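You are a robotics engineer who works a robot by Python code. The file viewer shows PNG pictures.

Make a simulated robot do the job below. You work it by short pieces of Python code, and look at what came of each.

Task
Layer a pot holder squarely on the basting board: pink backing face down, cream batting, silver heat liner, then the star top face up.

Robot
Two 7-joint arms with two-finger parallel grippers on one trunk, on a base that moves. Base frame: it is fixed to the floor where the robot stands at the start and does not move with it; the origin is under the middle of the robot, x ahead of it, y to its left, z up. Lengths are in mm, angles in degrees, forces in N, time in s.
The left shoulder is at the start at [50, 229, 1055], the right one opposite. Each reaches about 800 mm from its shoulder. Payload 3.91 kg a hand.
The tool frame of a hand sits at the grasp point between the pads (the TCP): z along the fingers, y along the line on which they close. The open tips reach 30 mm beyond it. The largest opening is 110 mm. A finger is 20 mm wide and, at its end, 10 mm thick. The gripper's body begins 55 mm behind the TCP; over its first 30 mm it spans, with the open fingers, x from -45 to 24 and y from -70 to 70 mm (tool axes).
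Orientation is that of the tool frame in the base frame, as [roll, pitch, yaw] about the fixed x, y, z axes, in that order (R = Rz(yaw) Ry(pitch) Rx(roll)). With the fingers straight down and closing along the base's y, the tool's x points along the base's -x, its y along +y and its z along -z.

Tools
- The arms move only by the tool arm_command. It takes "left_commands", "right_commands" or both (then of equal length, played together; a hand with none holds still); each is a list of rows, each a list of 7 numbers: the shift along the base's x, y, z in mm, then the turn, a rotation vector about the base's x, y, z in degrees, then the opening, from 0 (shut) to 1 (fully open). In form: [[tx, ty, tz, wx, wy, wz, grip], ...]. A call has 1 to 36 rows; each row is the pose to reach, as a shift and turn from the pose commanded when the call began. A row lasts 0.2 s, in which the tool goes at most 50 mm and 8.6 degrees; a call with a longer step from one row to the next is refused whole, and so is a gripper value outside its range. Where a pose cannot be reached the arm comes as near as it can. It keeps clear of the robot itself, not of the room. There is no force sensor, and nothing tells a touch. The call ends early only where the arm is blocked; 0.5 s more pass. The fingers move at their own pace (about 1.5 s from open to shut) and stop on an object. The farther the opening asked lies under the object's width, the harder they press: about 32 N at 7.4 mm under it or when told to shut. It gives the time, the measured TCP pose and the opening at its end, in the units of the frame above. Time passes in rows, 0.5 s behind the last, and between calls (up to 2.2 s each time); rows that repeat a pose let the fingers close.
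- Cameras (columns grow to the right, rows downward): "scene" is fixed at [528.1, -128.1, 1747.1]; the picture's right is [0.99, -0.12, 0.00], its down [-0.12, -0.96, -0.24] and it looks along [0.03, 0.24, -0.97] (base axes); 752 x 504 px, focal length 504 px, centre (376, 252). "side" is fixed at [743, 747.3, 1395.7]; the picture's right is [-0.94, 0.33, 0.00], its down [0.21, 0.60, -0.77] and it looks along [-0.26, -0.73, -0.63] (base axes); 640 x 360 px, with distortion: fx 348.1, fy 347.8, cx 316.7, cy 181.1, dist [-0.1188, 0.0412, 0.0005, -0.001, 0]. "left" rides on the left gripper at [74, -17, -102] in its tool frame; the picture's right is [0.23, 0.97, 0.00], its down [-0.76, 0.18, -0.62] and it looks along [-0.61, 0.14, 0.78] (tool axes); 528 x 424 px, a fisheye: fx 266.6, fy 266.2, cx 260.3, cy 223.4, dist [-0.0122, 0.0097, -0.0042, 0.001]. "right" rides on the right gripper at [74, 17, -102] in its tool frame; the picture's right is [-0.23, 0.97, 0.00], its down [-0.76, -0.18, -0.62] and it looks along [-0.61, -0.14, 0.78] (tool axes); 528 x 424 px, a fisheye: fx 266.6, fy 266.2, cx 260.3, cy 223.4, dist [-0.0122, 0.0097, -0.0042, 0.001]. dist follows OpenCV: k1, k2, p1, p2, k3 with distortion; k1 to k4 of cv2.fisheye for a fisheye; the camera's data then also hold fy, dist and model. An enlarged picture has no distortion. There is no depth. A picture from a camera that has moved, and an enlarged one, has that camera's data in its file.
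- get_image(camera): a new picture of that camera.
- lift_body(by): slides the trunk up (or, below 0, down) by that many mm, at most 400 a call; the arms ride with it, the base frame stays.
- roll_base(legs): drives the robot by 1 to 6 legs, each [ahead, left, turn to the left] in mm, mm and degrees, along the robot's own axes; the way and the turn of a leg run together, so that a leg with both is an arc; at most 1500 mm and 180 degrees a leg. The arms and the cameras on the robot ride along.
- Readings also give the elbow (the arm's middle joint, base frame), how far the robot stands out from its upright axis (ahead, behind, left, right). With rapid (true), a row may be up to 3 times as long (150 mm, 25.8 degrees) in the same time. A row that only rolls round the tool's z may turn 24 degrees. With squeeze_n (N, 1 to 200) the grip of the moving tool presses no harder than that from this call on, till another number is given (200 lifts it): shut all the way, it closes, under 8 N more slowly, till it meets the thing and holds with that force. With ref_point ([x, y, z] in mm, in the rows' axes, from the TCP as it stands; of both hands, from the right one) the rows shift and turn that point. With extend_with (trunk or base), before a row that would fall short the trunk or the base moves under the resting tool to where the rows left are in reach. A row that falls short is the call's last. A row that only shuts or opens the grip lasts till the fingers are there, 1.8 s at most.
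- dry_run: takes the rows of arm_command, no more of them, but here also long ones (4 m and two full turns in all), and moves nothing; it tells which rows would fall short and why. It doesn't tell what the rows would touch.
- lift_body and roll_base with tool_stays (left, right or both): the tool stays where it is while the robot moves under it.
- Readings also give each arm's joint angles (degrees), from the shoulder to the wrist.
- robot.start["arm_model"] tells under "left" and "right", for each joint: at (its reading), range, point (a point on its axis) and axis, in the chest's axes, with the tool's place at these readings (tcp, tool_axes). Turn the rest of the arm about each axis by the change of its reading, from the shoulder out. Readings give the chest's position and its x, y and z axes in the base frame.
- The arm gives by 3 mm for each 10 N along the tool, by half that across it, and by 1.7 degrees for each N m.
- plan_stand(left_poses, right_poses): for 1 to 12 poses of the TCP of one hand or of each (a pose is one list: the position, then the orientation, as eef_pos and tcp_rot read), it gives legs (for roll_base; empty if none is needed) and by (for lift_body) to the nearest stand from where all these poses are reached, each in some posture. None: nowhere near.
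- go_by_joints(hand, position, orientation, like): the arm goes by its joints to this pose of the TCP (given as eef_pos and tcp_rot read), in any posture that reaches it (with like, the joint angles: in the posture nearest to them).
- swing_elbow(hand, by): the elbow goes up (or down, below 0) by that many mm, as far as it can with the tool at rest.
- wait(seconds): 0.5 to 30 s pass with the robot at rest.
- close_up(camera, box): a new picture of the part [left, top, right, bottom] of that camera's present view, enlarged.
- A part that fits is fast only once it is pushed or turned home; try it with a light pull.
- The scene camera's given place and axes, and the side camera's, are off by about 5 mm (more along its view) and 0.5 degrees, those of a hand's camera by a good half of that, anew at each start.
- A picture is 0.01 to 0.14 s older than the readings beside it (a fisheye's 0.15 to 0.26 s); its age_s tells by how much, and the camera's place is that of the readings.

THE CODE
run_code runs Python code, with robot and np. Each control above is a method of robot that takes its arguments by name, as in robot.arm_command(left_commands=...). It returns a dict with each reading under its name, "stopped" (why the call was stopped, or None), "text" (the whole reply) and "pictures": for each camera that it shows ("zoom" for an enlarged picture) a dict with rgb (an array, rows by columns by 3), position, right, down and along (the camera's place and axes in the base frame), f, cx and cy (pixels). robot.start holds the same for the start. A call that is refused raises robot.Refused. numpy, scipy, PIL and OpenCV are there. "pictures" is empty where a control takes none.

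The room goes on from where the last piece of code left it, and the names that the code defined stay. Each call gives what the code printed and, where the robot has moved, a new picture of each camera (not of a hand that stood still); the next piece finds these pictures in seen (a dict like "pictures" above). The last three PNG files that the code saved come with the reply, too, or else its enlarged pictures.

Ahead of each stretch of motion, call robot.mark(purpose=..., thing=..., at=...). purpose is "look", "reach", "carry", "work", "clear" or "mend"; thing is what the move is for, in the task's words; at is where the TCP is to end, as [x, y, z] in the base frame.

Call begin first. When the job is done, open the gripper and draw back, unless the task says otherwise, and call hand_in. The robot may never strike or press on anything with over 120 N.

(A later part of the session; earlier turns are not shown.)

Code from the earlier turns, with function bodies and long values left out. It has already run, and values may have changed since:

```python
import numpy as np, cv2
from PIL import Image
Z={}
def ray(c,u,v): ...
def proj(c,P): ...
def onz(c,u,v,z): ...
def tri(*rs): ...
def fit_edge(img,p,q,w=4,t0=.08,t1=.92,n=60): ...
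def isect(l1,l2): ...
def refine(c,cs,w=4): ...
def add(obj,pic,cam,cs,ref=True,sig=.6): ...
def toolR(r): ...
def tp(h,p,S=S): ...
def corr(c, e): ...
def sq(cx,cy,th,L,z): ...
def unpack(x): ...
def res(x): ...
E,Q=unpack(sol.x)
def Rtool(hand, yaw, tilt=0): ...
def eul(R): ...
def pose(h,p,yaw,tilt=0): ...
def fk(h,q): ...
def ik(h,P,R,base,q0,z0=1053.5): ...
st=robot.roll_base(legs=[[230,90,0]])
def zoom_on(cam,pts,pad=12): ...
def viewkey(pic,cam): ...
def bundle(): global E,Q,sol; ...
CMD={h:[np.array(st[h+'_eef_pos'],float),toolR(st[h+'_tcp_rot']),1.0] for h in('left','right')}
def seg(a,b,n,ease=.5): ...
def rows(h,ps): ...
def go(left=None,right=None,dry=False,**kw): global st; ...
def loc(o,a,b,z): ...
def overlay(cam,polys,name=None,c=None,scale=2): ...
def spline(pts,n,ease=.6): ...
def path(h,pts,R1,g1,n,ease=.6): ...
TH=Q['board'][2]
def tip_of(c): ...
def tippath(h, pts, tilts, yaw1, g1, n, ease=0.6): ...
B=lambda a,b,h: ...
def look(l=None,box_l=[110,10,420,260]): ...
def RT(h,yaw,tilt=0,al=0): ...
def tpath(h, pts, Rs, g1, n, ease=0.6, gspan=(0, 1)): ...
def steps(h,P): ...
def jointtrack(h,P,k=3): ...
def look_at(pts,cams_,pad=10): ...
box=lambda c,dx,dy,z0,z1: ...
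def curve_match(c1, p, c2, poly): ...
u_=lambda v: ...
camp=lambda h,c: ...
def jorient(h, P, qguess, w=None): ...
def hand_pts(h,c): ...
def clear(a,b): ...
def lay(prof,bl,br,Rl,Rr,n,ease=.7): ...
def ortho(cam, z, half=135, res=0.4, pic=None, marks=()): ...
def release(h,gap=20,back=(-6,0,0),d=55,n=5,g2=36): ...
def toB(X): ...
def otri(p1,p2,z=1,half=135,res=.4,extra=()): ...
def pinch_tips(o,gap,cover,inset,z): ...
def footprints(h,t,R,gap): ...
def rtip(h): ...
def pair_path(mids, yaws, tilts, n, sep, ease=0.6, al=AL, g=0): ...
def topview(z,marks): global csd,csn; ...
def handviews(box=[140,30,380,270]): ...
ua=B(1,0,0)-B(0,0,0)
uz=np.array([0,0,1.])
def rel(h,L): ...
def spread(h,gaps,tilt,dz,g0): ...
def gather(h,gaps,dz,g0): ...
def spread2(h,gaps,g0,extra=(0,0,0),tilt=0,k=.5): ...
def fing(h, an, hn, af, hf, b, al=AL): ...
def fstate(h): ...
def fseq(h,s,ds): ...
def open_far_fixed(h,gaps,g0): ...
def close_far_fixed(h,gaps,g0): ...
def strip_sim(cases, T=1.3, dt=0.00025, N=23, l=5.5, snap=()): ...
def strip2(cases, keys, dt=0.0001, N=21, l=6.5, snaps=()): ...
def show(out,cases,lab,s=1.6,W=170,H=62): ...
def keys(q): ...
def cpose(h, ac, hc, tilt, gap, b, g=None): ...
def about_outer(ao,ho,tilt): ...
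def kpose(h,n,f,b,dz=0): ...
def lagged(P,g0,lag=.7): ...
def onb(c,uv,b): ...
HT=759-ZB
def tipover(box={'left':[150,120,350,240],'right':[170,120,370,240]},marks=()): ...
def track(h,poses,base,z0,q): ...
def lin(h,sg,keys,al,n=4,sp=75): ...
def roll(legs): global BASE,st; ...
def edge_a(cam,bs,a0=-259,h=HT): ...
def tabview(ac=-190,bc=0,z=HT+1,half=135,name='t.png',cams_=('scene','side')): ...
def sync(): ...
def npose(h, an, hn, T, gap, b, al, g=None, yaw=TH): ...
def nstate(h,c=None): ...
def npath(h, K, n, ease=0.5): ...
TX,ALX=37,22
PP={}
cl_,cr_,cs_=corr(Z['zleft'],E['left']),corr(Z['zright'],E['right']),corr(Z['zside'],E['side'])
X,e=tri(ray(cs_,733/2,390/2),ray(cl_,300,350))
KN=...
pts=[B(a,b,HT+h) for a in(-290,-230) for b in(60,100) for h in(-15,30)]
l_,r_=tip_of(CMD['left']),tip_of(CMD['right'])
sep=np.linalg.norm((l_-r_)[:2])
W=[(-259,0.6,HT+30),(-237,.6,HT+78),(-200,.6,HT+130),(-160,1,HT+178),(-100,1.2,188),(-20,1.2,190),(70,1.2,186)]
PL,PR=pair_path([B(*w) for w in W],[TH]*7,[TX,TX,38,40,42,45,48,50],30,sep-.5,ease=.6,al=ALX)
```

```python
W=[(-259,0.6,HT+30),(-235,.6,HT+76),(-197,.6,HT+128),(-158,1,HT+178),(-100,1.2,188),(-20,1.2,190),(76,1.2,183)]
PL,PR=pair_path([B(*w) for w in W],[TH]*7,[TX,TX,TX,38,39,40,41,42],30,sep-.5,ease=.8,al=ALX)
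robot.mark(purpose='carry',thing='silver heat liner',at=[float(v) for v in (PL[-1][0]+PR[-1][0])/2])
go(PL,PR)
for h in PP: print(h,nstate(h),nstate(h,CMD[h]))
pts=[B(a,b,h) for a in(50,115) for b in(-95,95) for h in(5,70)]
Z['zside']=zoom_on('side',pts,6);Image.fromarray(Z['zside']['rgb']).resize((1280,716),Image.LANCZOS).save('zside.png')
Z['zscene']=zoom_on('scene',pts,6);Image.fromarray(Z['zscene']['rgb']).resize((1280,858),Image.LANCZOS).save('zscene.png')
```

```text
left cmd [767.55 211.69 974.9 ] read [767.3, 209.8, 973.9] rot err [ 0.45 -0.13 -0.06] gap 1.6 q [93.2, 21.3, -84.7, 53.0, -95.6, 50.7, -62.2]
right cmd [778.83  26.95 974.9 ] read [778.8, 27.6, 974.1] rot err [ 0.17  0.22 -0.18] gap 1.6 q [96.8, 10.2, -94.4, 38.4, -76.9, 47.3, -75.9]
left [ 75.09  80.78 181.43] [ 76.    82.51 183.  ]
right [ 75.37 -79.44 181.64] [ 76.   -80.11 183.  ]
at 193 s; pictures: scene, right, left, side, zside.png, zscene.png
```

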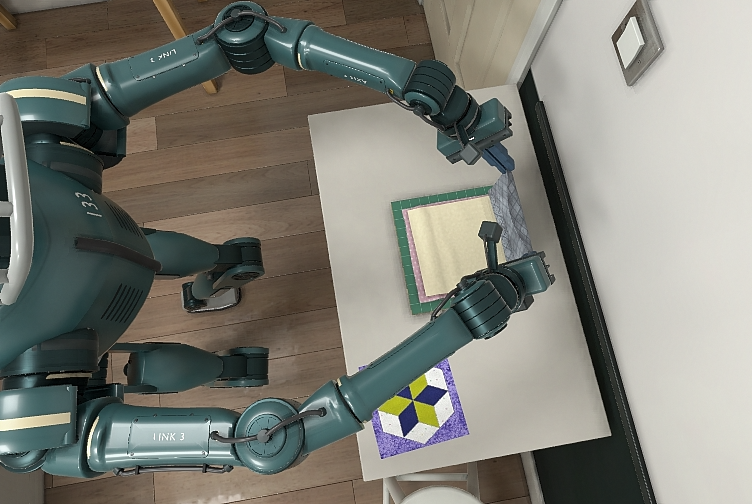

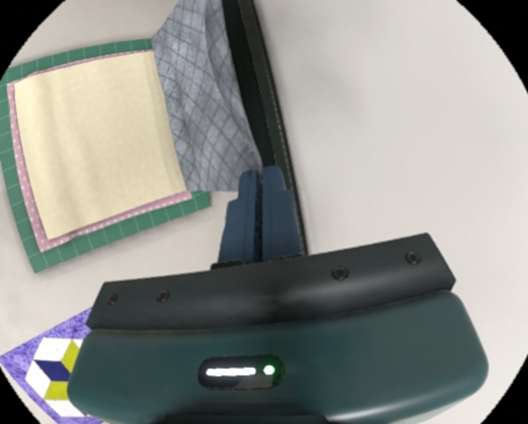

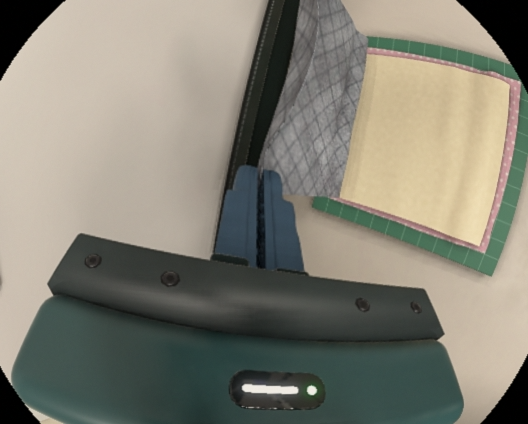

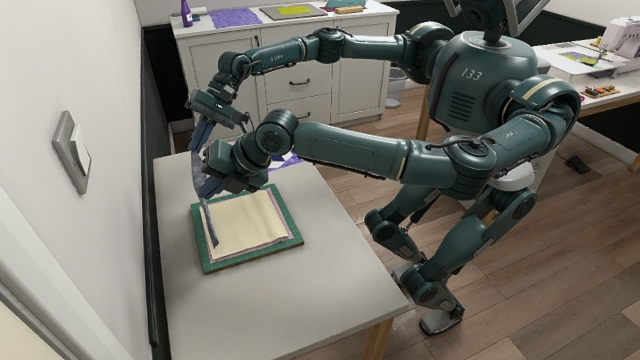

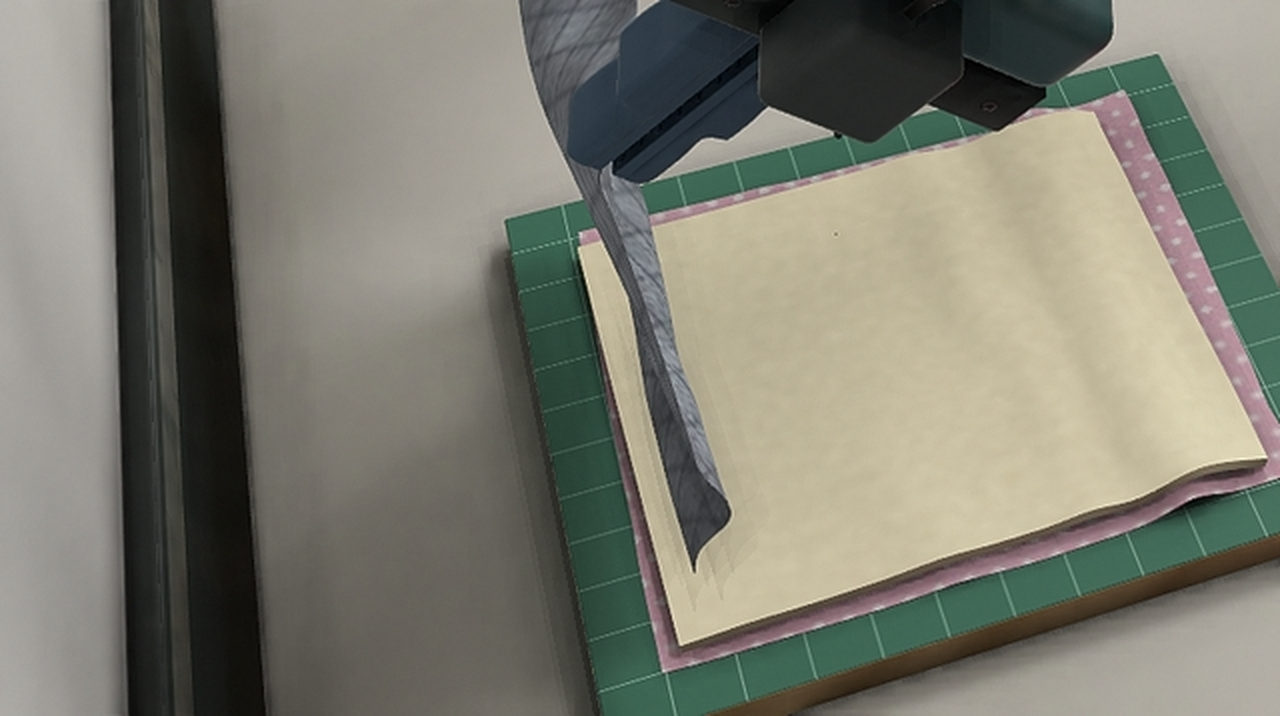

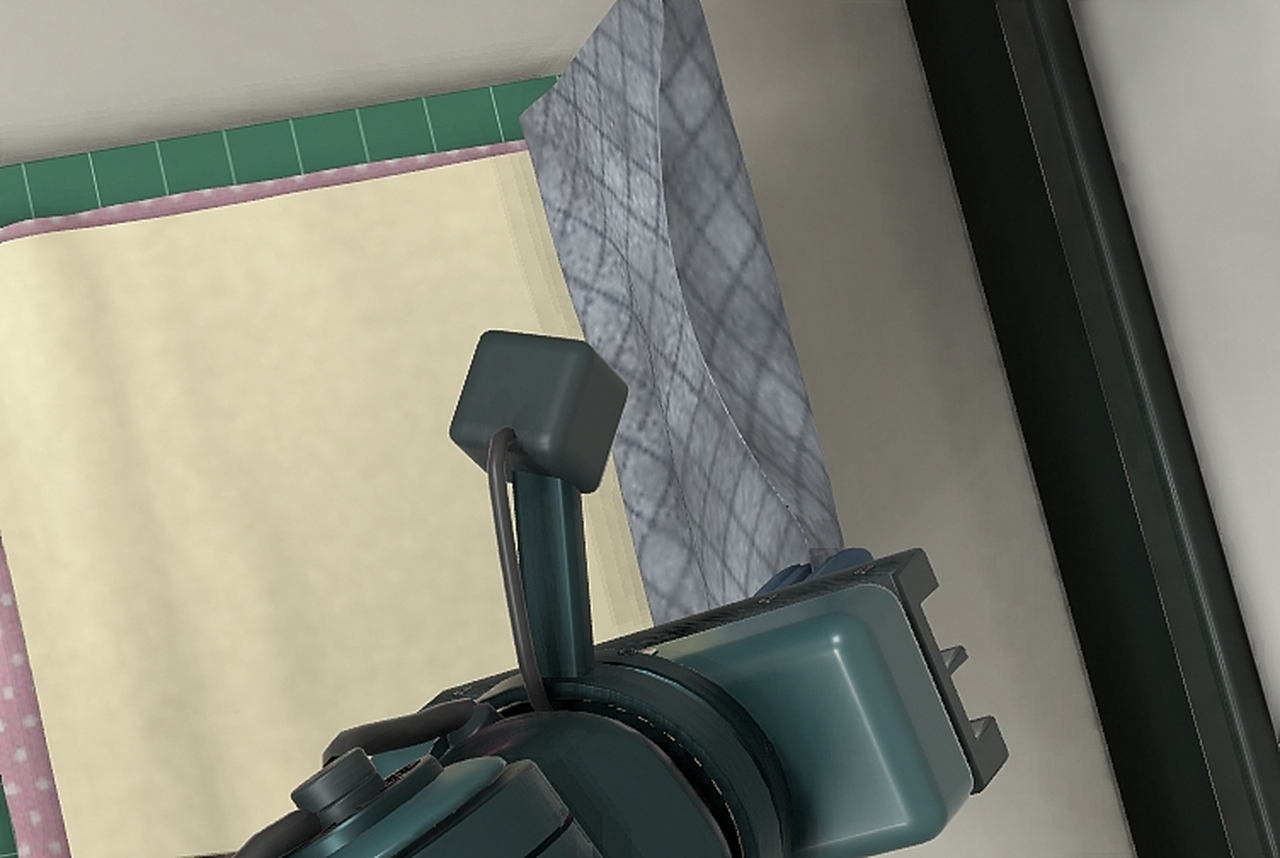

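```python
cs_=corr(Z['zside'],E['side'])
for uv in[(695,572),(730,512),(700,470),(603,172)]: print(uv,onb(cs_,uv,90))
handviews([60,0,460,260])
Image.open('t2.png').resize((1584,792),Image.LANCZOS).save('t2.png')
```

```text
(695, 572) [83.2  90.   29.19]
(730, 512) [69.83 90.   48.96]
(700, 470) [74.62 90.   68.59]
(603, 172) [ 78.2   90.   180.46]
at 193 s; pictures: t2.png
```

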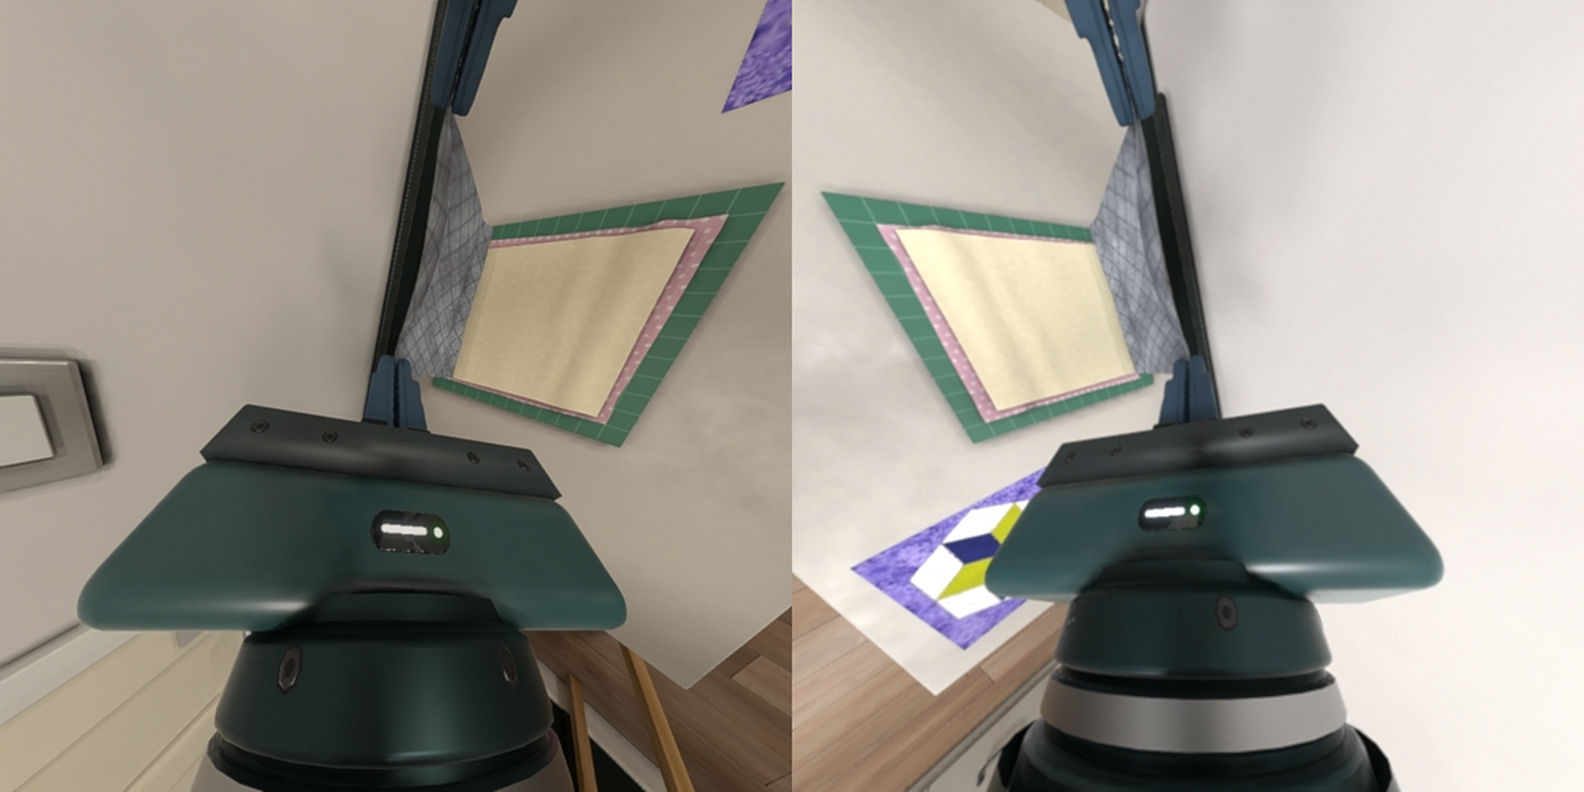

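```python
W=[(84,171),(85,160),(80.5,152.5),(67,143.5),(46,130.5),(22,112.5),(2,93.5),(-23,67.5),(-43,44),(-56,30),(-62,23)]
PL,PR=pair_path([B(a+.7,2,h_+1) for a,h_ in W],[TH]*11,[42,42,42,42,41,40,39,38,TX,TX,TX,TX],26,sep+.5,ease=.55,al=ALX)
steps('left',PL)
robot.mark(purpose='carry',thing='silver heat liner',at=[float(v) for v in (PL[-1][0]+PR[-1][0])/2])
go(PL,PR)
for h in PP: print(h,nstate(h),nstate(h,CMD[h]))
topview(7,[(2.5,2,178)])
handviews([120,20,400,300])
pts=[B(a,b,h) for a in(-100,110) for b in(70,100) for h in(0,30)]
Z['zside']=zoom_on('side',pts,4);Image.fromarray(Z['zside']['rgb']).resize((1280,716),Image.LANCZOS).save('zside.png')
```

```text
left max step 11.0 0.6
left cmd [632.3  204.73 817.44] read [632.4, 204.2, 816.8] rot err [ 0.01  0.   -0.23] gap 1.6 q [81.7, 39.2, -95.1, 93.0, -120.9, 42.9, -27.4]
right cmd [643.64  18.99 817.44] read [643.7, 19.8, 816.3] rot err [ 0.37  0.12 -0.46] gap 1.6 q [94.3, 29.6, -113.5, 86.4, -108.5, 30.2, -28.8]
left [-61.91  83.21  22.88] [-61.3   83.81  24.  ]
right [-61.78 -78.98  22.43] [-61.3  -79.81  24.  ]
at 198 s; pictures: scene, right, left, side, t.png, t2.png, zside.png
```

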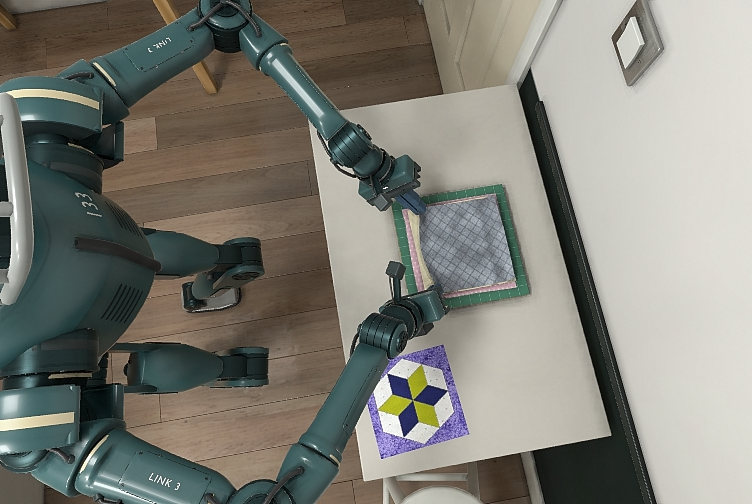

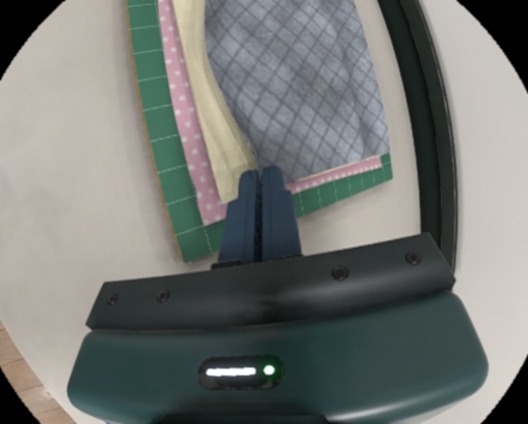

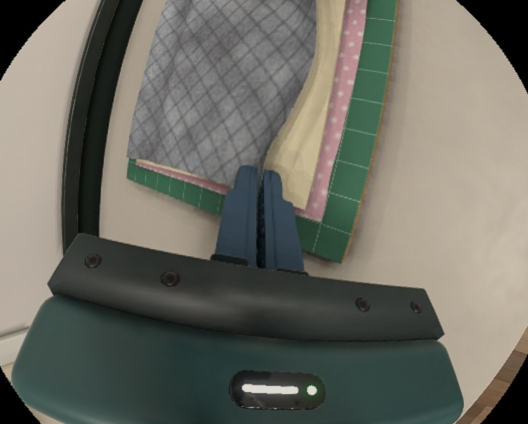

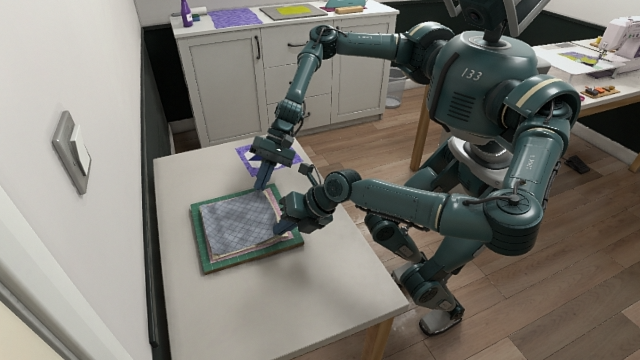

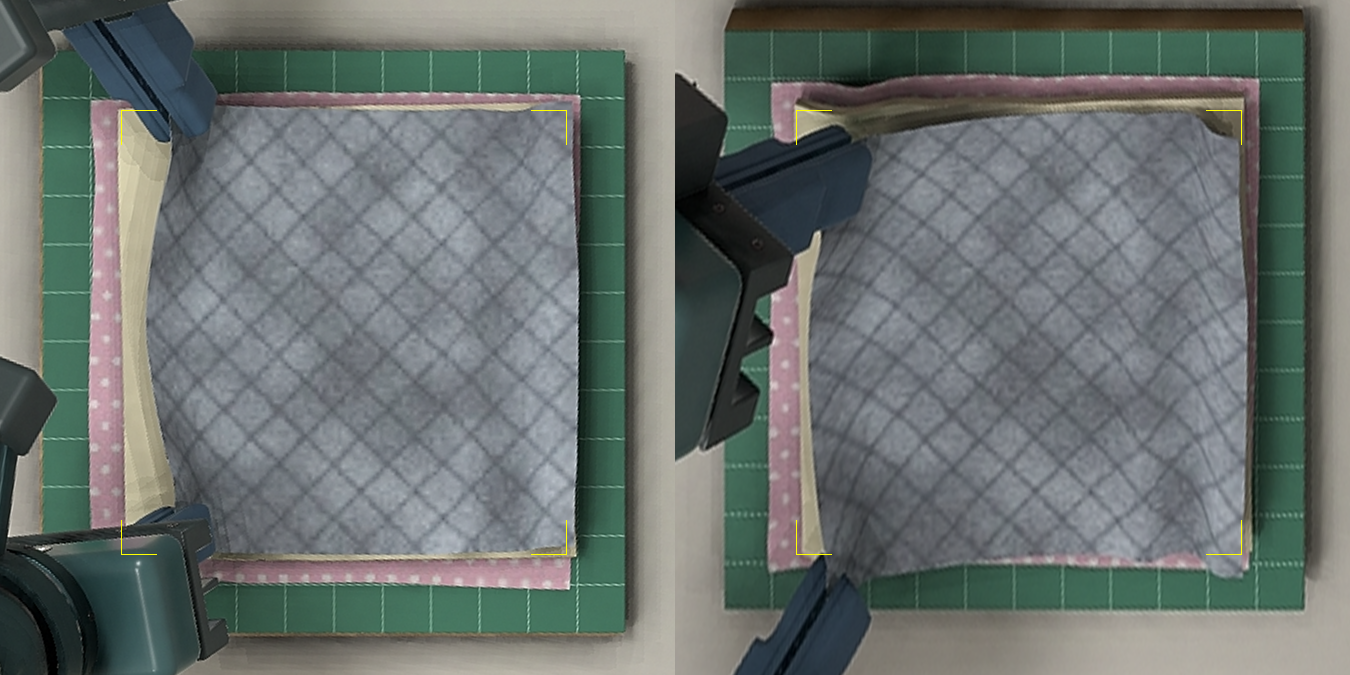

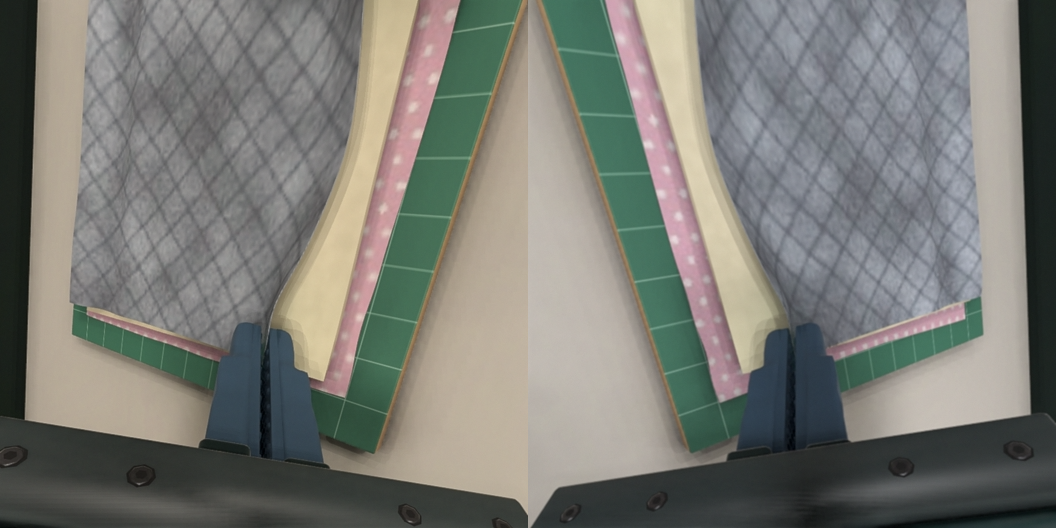

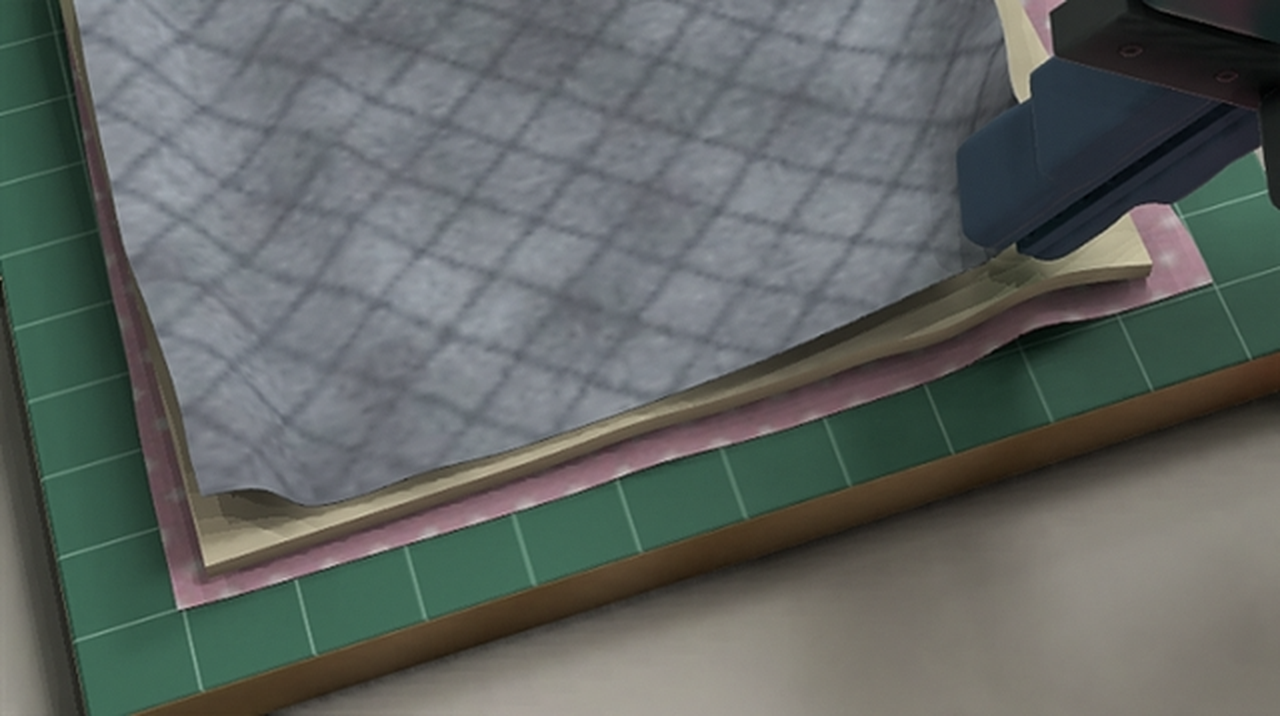

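```python
for h,sg in(('left',1),('right',-1)):
    b0=nstate(h,CMD[h])[1]
    K=[(-63,23.3,0),(-65,22.3,0),(-66.8,21.5,0),(-67.5,21,0),(-67.7,21,5),(-68,21,11),(-70,20.8,16),(-74,20.5,20),(-80,20.5,22),(-87,21.5,24),(-93,24,26),(-97,28,28),(-99,31,30)]
    P=[npose(h,a,h_,TX,g,b0-.5,ALX) for a,h_,g in K];PP[h]=lagged(P,0)
robot.mark(purpose='clear',thing='silver heat liner',at=[float(v) for v in (PP['left'][-1][0]+PP['right'][-1][0])/2])
go(PP['left'],PP['right'])
topview(7,[(2.5,2,178)])
handviews([120,20,400,300])
pts=[B(a,b,h) for a in(-100,110) for b in(70,100) for h in(0,30)]
Z['zside']=zoom_on('side',pts,4);Image.fromarray(Z['zside']['rgb']).resize((1280,716),Image.LANCZOS).save('zside.png')
```

```text
left cmd [606.65 202.66 833.47] read [607.2, 200.0, 833.7] rot err [ 0.11 -0.02 -0.23] gap 29.4 q [82.6, 41.8, -94.0, 100.2, -123.2, 46.7, -23.2]
right cmd [618.    16.92 833.47] read [617.6, 16.3, 834.2] rot err [ 0.37  0.12 -0.56] gap 28.5 q [96.2, 33.3, -112.5, 94.4, -113.3, 33.5, -23.0]
at 201 s; pictures: scene, right, left, side, t.png, t2.png, zside.png
```

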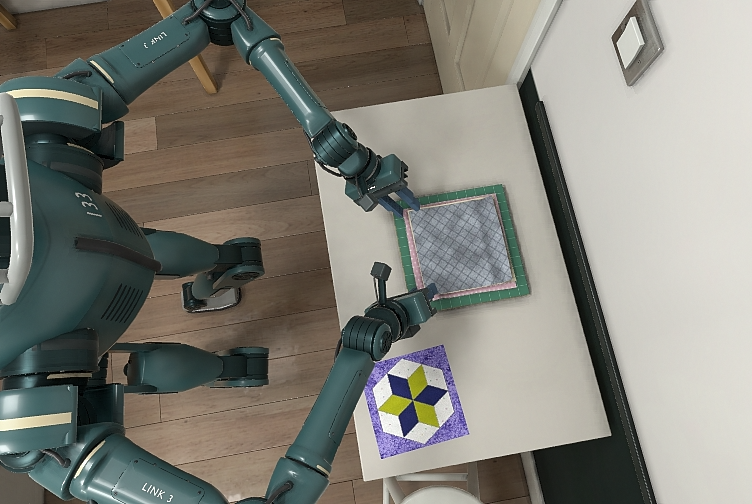

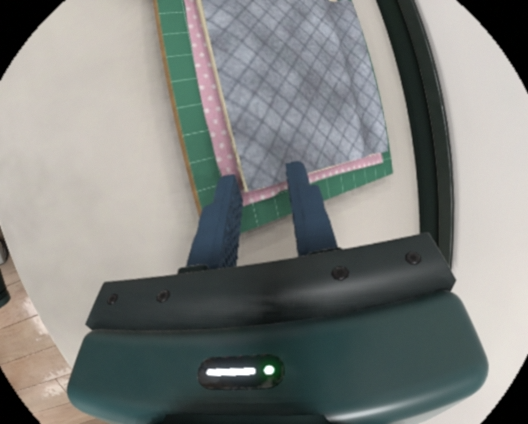

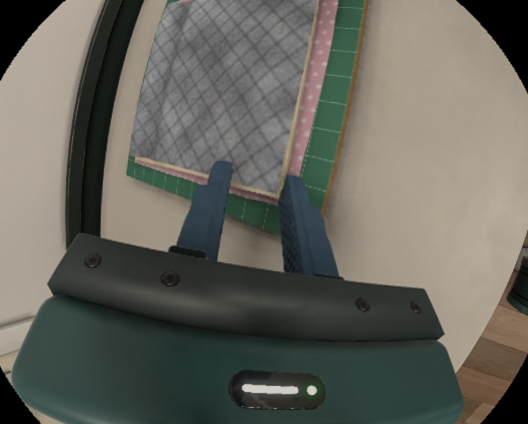

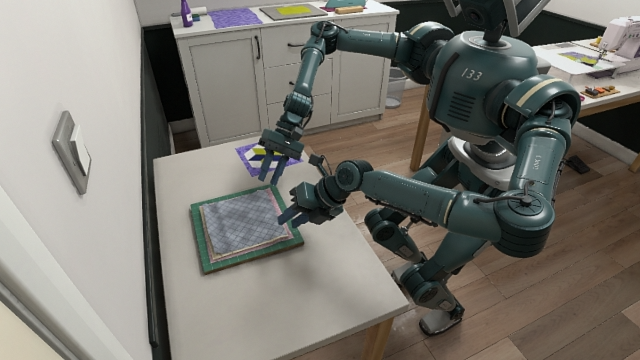

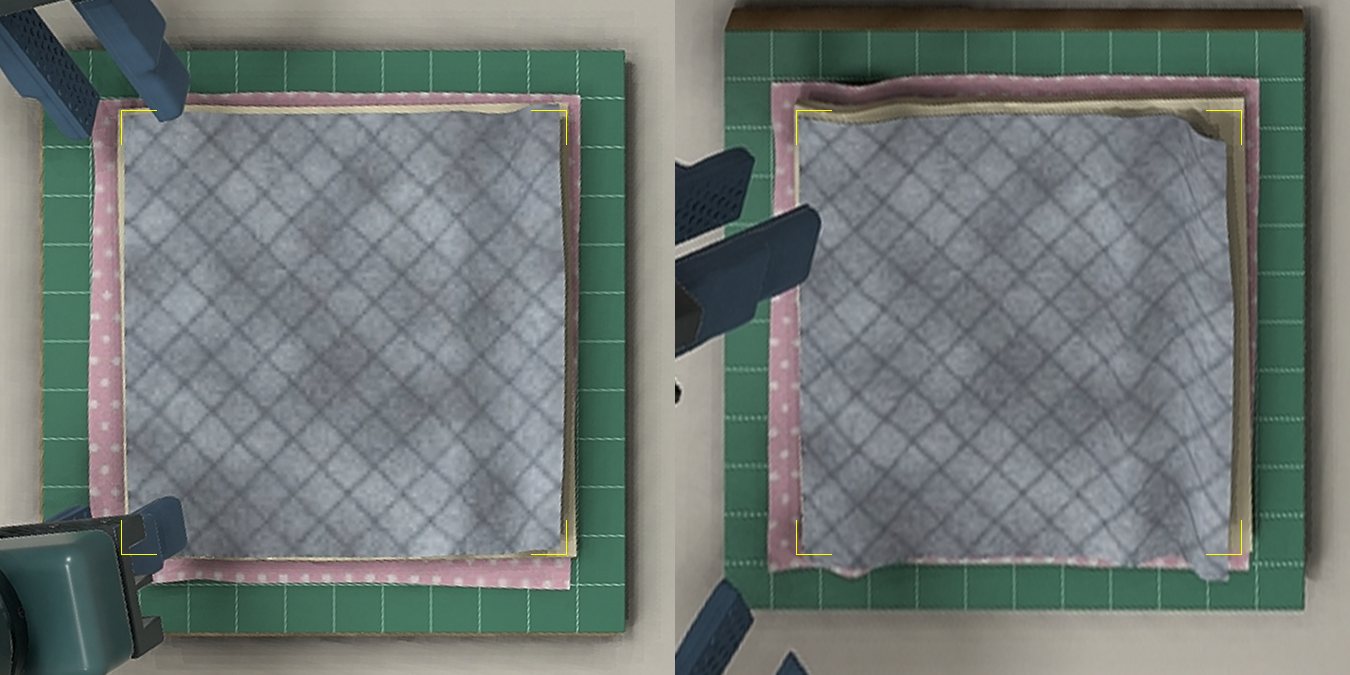

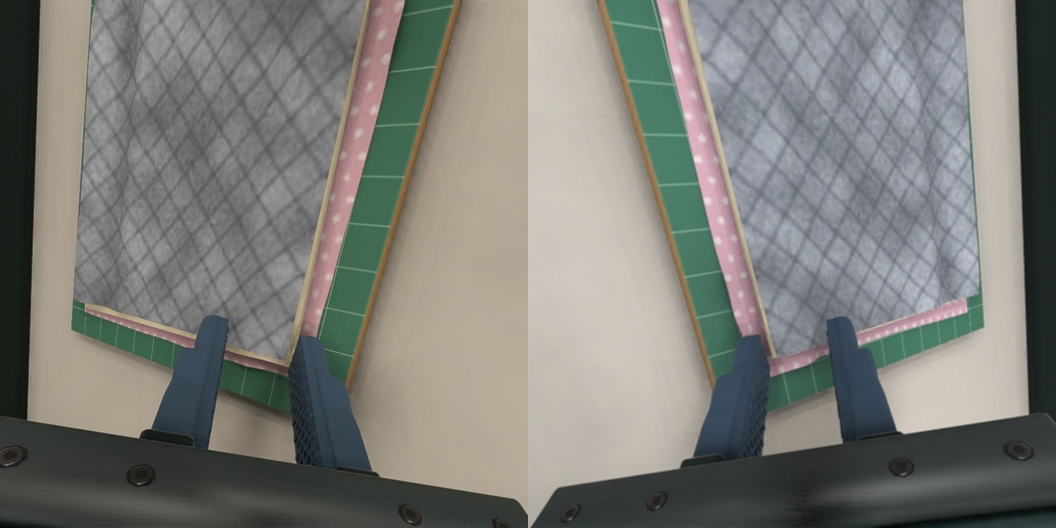

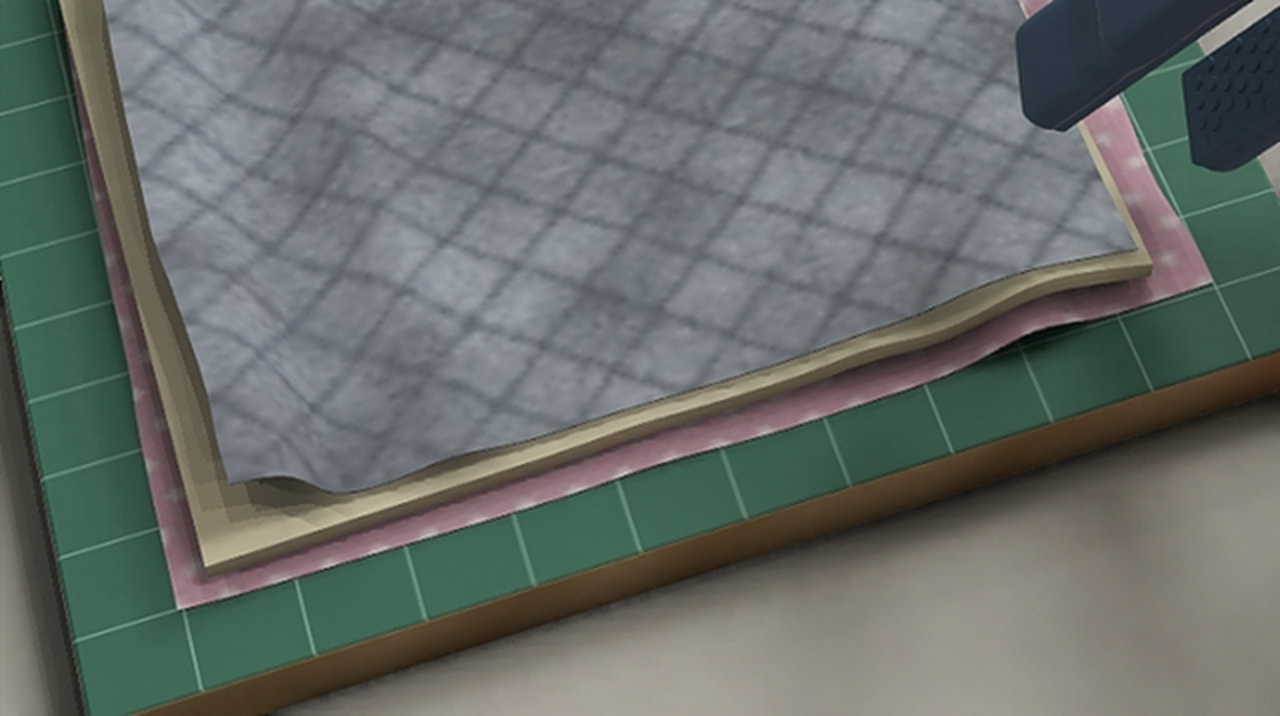

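```python
sync();TP=42
for h,sg in(('left',1),('right',-1)):
    n0=nstate(h);g0=st[h+'_finger_gap']
    K=[(n0[0],n0[2],TX,g0,n0[1],ALX),(-60,46,38,14,sg*78+1,ALX),(30,48,40,0,sg*74+1,ALX),(74,36,TP,0,sg*72+1,ALX),(80.5,25,TP,0,sg*72+1,ALX)]
    PP[h]=npath(h,K,11,.6)+[npose(h,a,h_,TP,0,sg*72+1,ALX) for a,h_ in[(82,21),(83.3,17),(84,14.5),(84,13)]]
    steps(h,PP[h]);jointtrack(h,PP[h],20)
    print(min(toB(p)[2] for p in hand_pts(h,PP[h][-1])))
print(clear(PP['left'][-1],PP['right'][-1]));go(PP['left'],PP['right'],dry=True)
```

```text
left max step 22.5 0.9
0 [614. 200. 836.] [  83.   41.  -94.   99. -123.   47.  -24.] 0.0 [ 332.  506. 1022.]
14 [776. 203. 805.] [ 78.  16. -87.  43. -97.  34. -68.] 0.0 [383. 384. 990.]
2.1865632088262146
right max step 22.5 0.9
0 [625.  18. 837.] [  97.   33. -113.   93. -112.   33.  -25.] 0.0 [ 356. -292. 1078.]
14 [786.  37. 805.] [ 79.   3. -92.  24. -76.  35. -89.] 0.0 [ 392. -135.  996.]
2.1865632088262146
57.38470871665934
every row is in reach
at 201 s; pictures: scene, side
```

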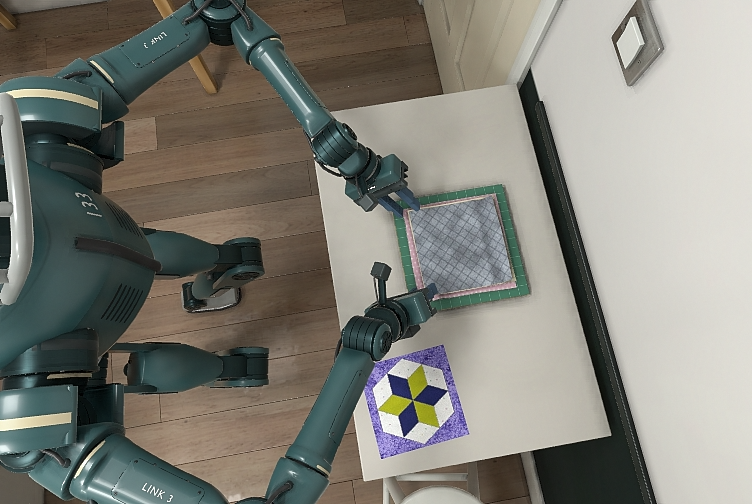

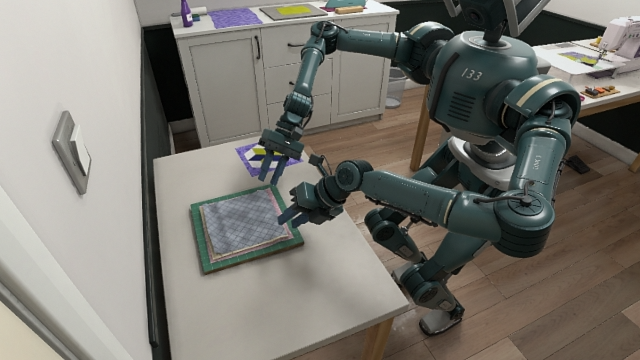

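```python
robot.mark(purpose='work',thing='silver heat liner',at=[float(v) for v in (PP['left'][-1][0]+PP['right'][-1][0])/2])
for h in PP: PP[h]=PP[h]+[PP[h][-1]]*2
go(PP['left'],PP['right'])
for h in PP: print(h,nstate(h))
pts=[B(a,b,h) for a in(30,110) for b in(60,100) for h in(0,30)]
Z['zside']=zoom_on('side',pts,4);Image.fromarray(Z['zside']['rgb']).resize((1280,716),Image.LANCZOS).save('zside.png')
handviews([170,80,350,260])
```

```text
left cmd [776.12 202.69 804.9 ] read [775.5, 205.4, 805.0] rot err [ 0.29  0.1  -0.51] gap 0.1 q [78.4, 16.5, -88.5, 43.4, -95.7, 34.5, -68.6]
right cmd [786.26  36.52 804.9 ] read [786.5, 37.5, 805.3] rot err [ 0.3   0.16 -0.01] gap 0.1 q [79.7, 1.3, -92.1, 21.6, -73.6, 35.3, -91.7]
left [83.39 75.69 12.98]
right [ 84.21 -69.93  13.38]
at 205 s; pictures: scene, right, left, side, zside.png, t2.png
```

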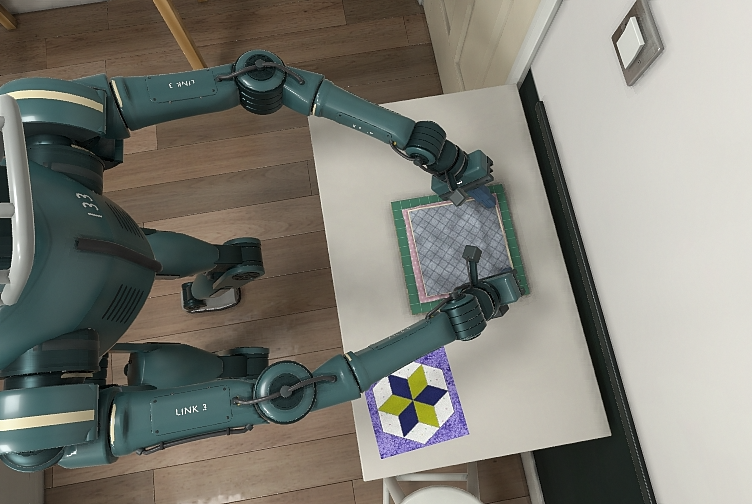

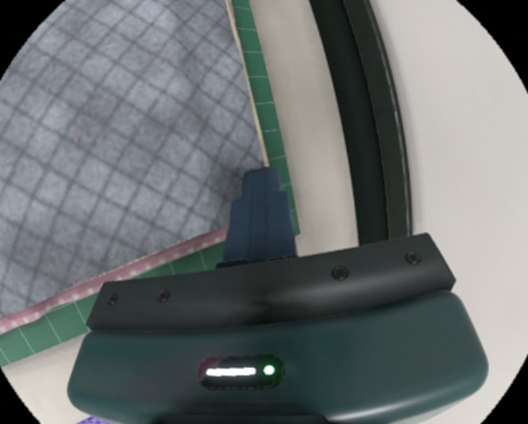

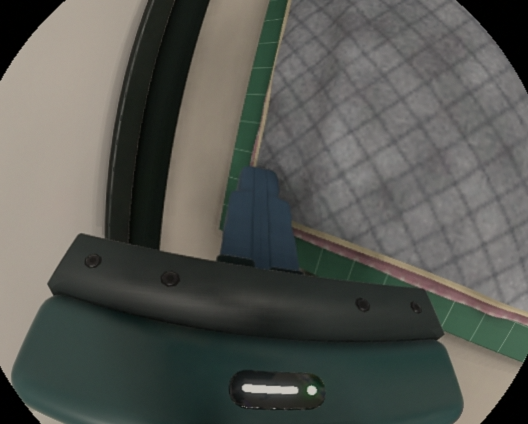

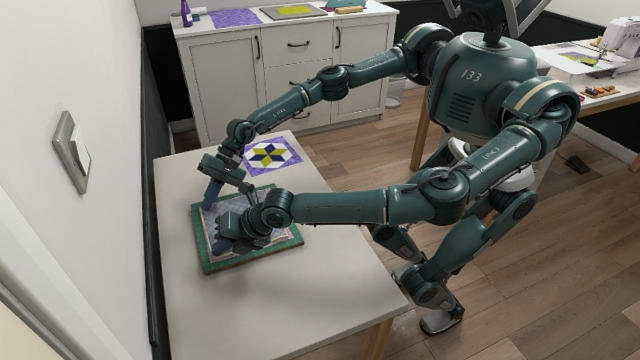

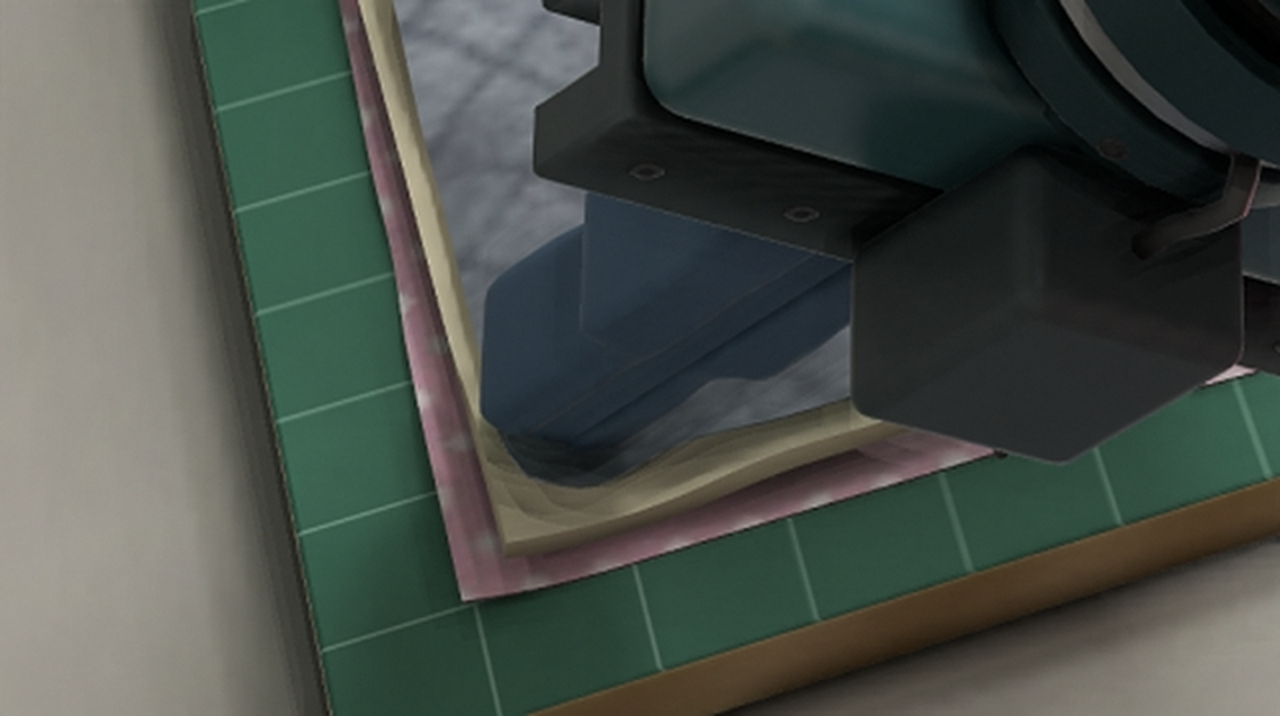

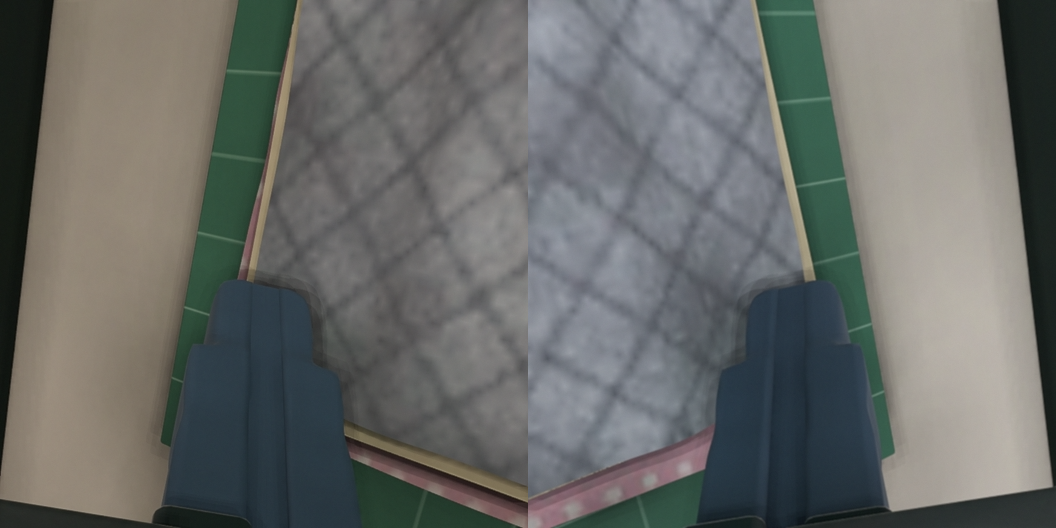

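```python
sync();SH=np.array([17,-275,0.])
def starpt(a,b,z): return loc('star',a,b,z)
for h,sg in(('left',1),('right',-1)):
    t0=toB(tip_of(CMD[h]));R0=CMD[h][1]
    first=[[CMD[h][0]+uz*d-ua*e,R0,0] for d,e in((3,0),(8,1),(15,3))]
    sv=CMD[h];CMD[h]=first[-1]
    P=tpath(h,[B(55,t0[1],48),B(-70,t0[1],58),starpt(-49,sg*68,759+48)-SH],[RT(h,TH,40,ALX),RT(h,TH+2,22,21),RT(h,8.4,2,20)],0,15,.6);CMD[h]=sv
    PP[h]=first+P;steps(h,PP[h])
print(min(clear(a,b) for a,b in zip(PP['left'],PP['right'])))
robot.mark(purpose='clear',thing='silver heat liner',at=[float(v) for v in (PP['left'][-1][0]+PP['right'][-1][0])/2])
go(PP['left'],PP['right'])
topview(7,[(2.5,2,178)])
pts=[B(a,b,h) for a in(-100,110) for b in(70,100) for h in(0,30)]
Z['zside']=zoom_on('side',pts,4);Image.fromarray(Z['zside']['rgb']).resize((1280,716),Image.LANCZOS).save('zside.png')
```

```text
left max step 25.0 3.8
right max step 23.8 3.8
39.03193223377015
left cmd [509.85 176.3  835.17] read [510.5, 174.8, 834.5] rot err [-0.13  0.1  -0.32] gap 0.1 q [87.7, 38.5, -93.5, 101.0, -87.4, 65.9, -20.9]
right cmd [532.71  21.46 835.17] read [533.0, 23.1, 834.1] rot err [ 0.02 -0.06 -0.15] gap 0.1 q [97.2, 30.2, -106.8, 89.3, -70.3, 60.9, -45.9]
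at 209 s; pictures: scene, right, left, side, t.png, zside.png
```

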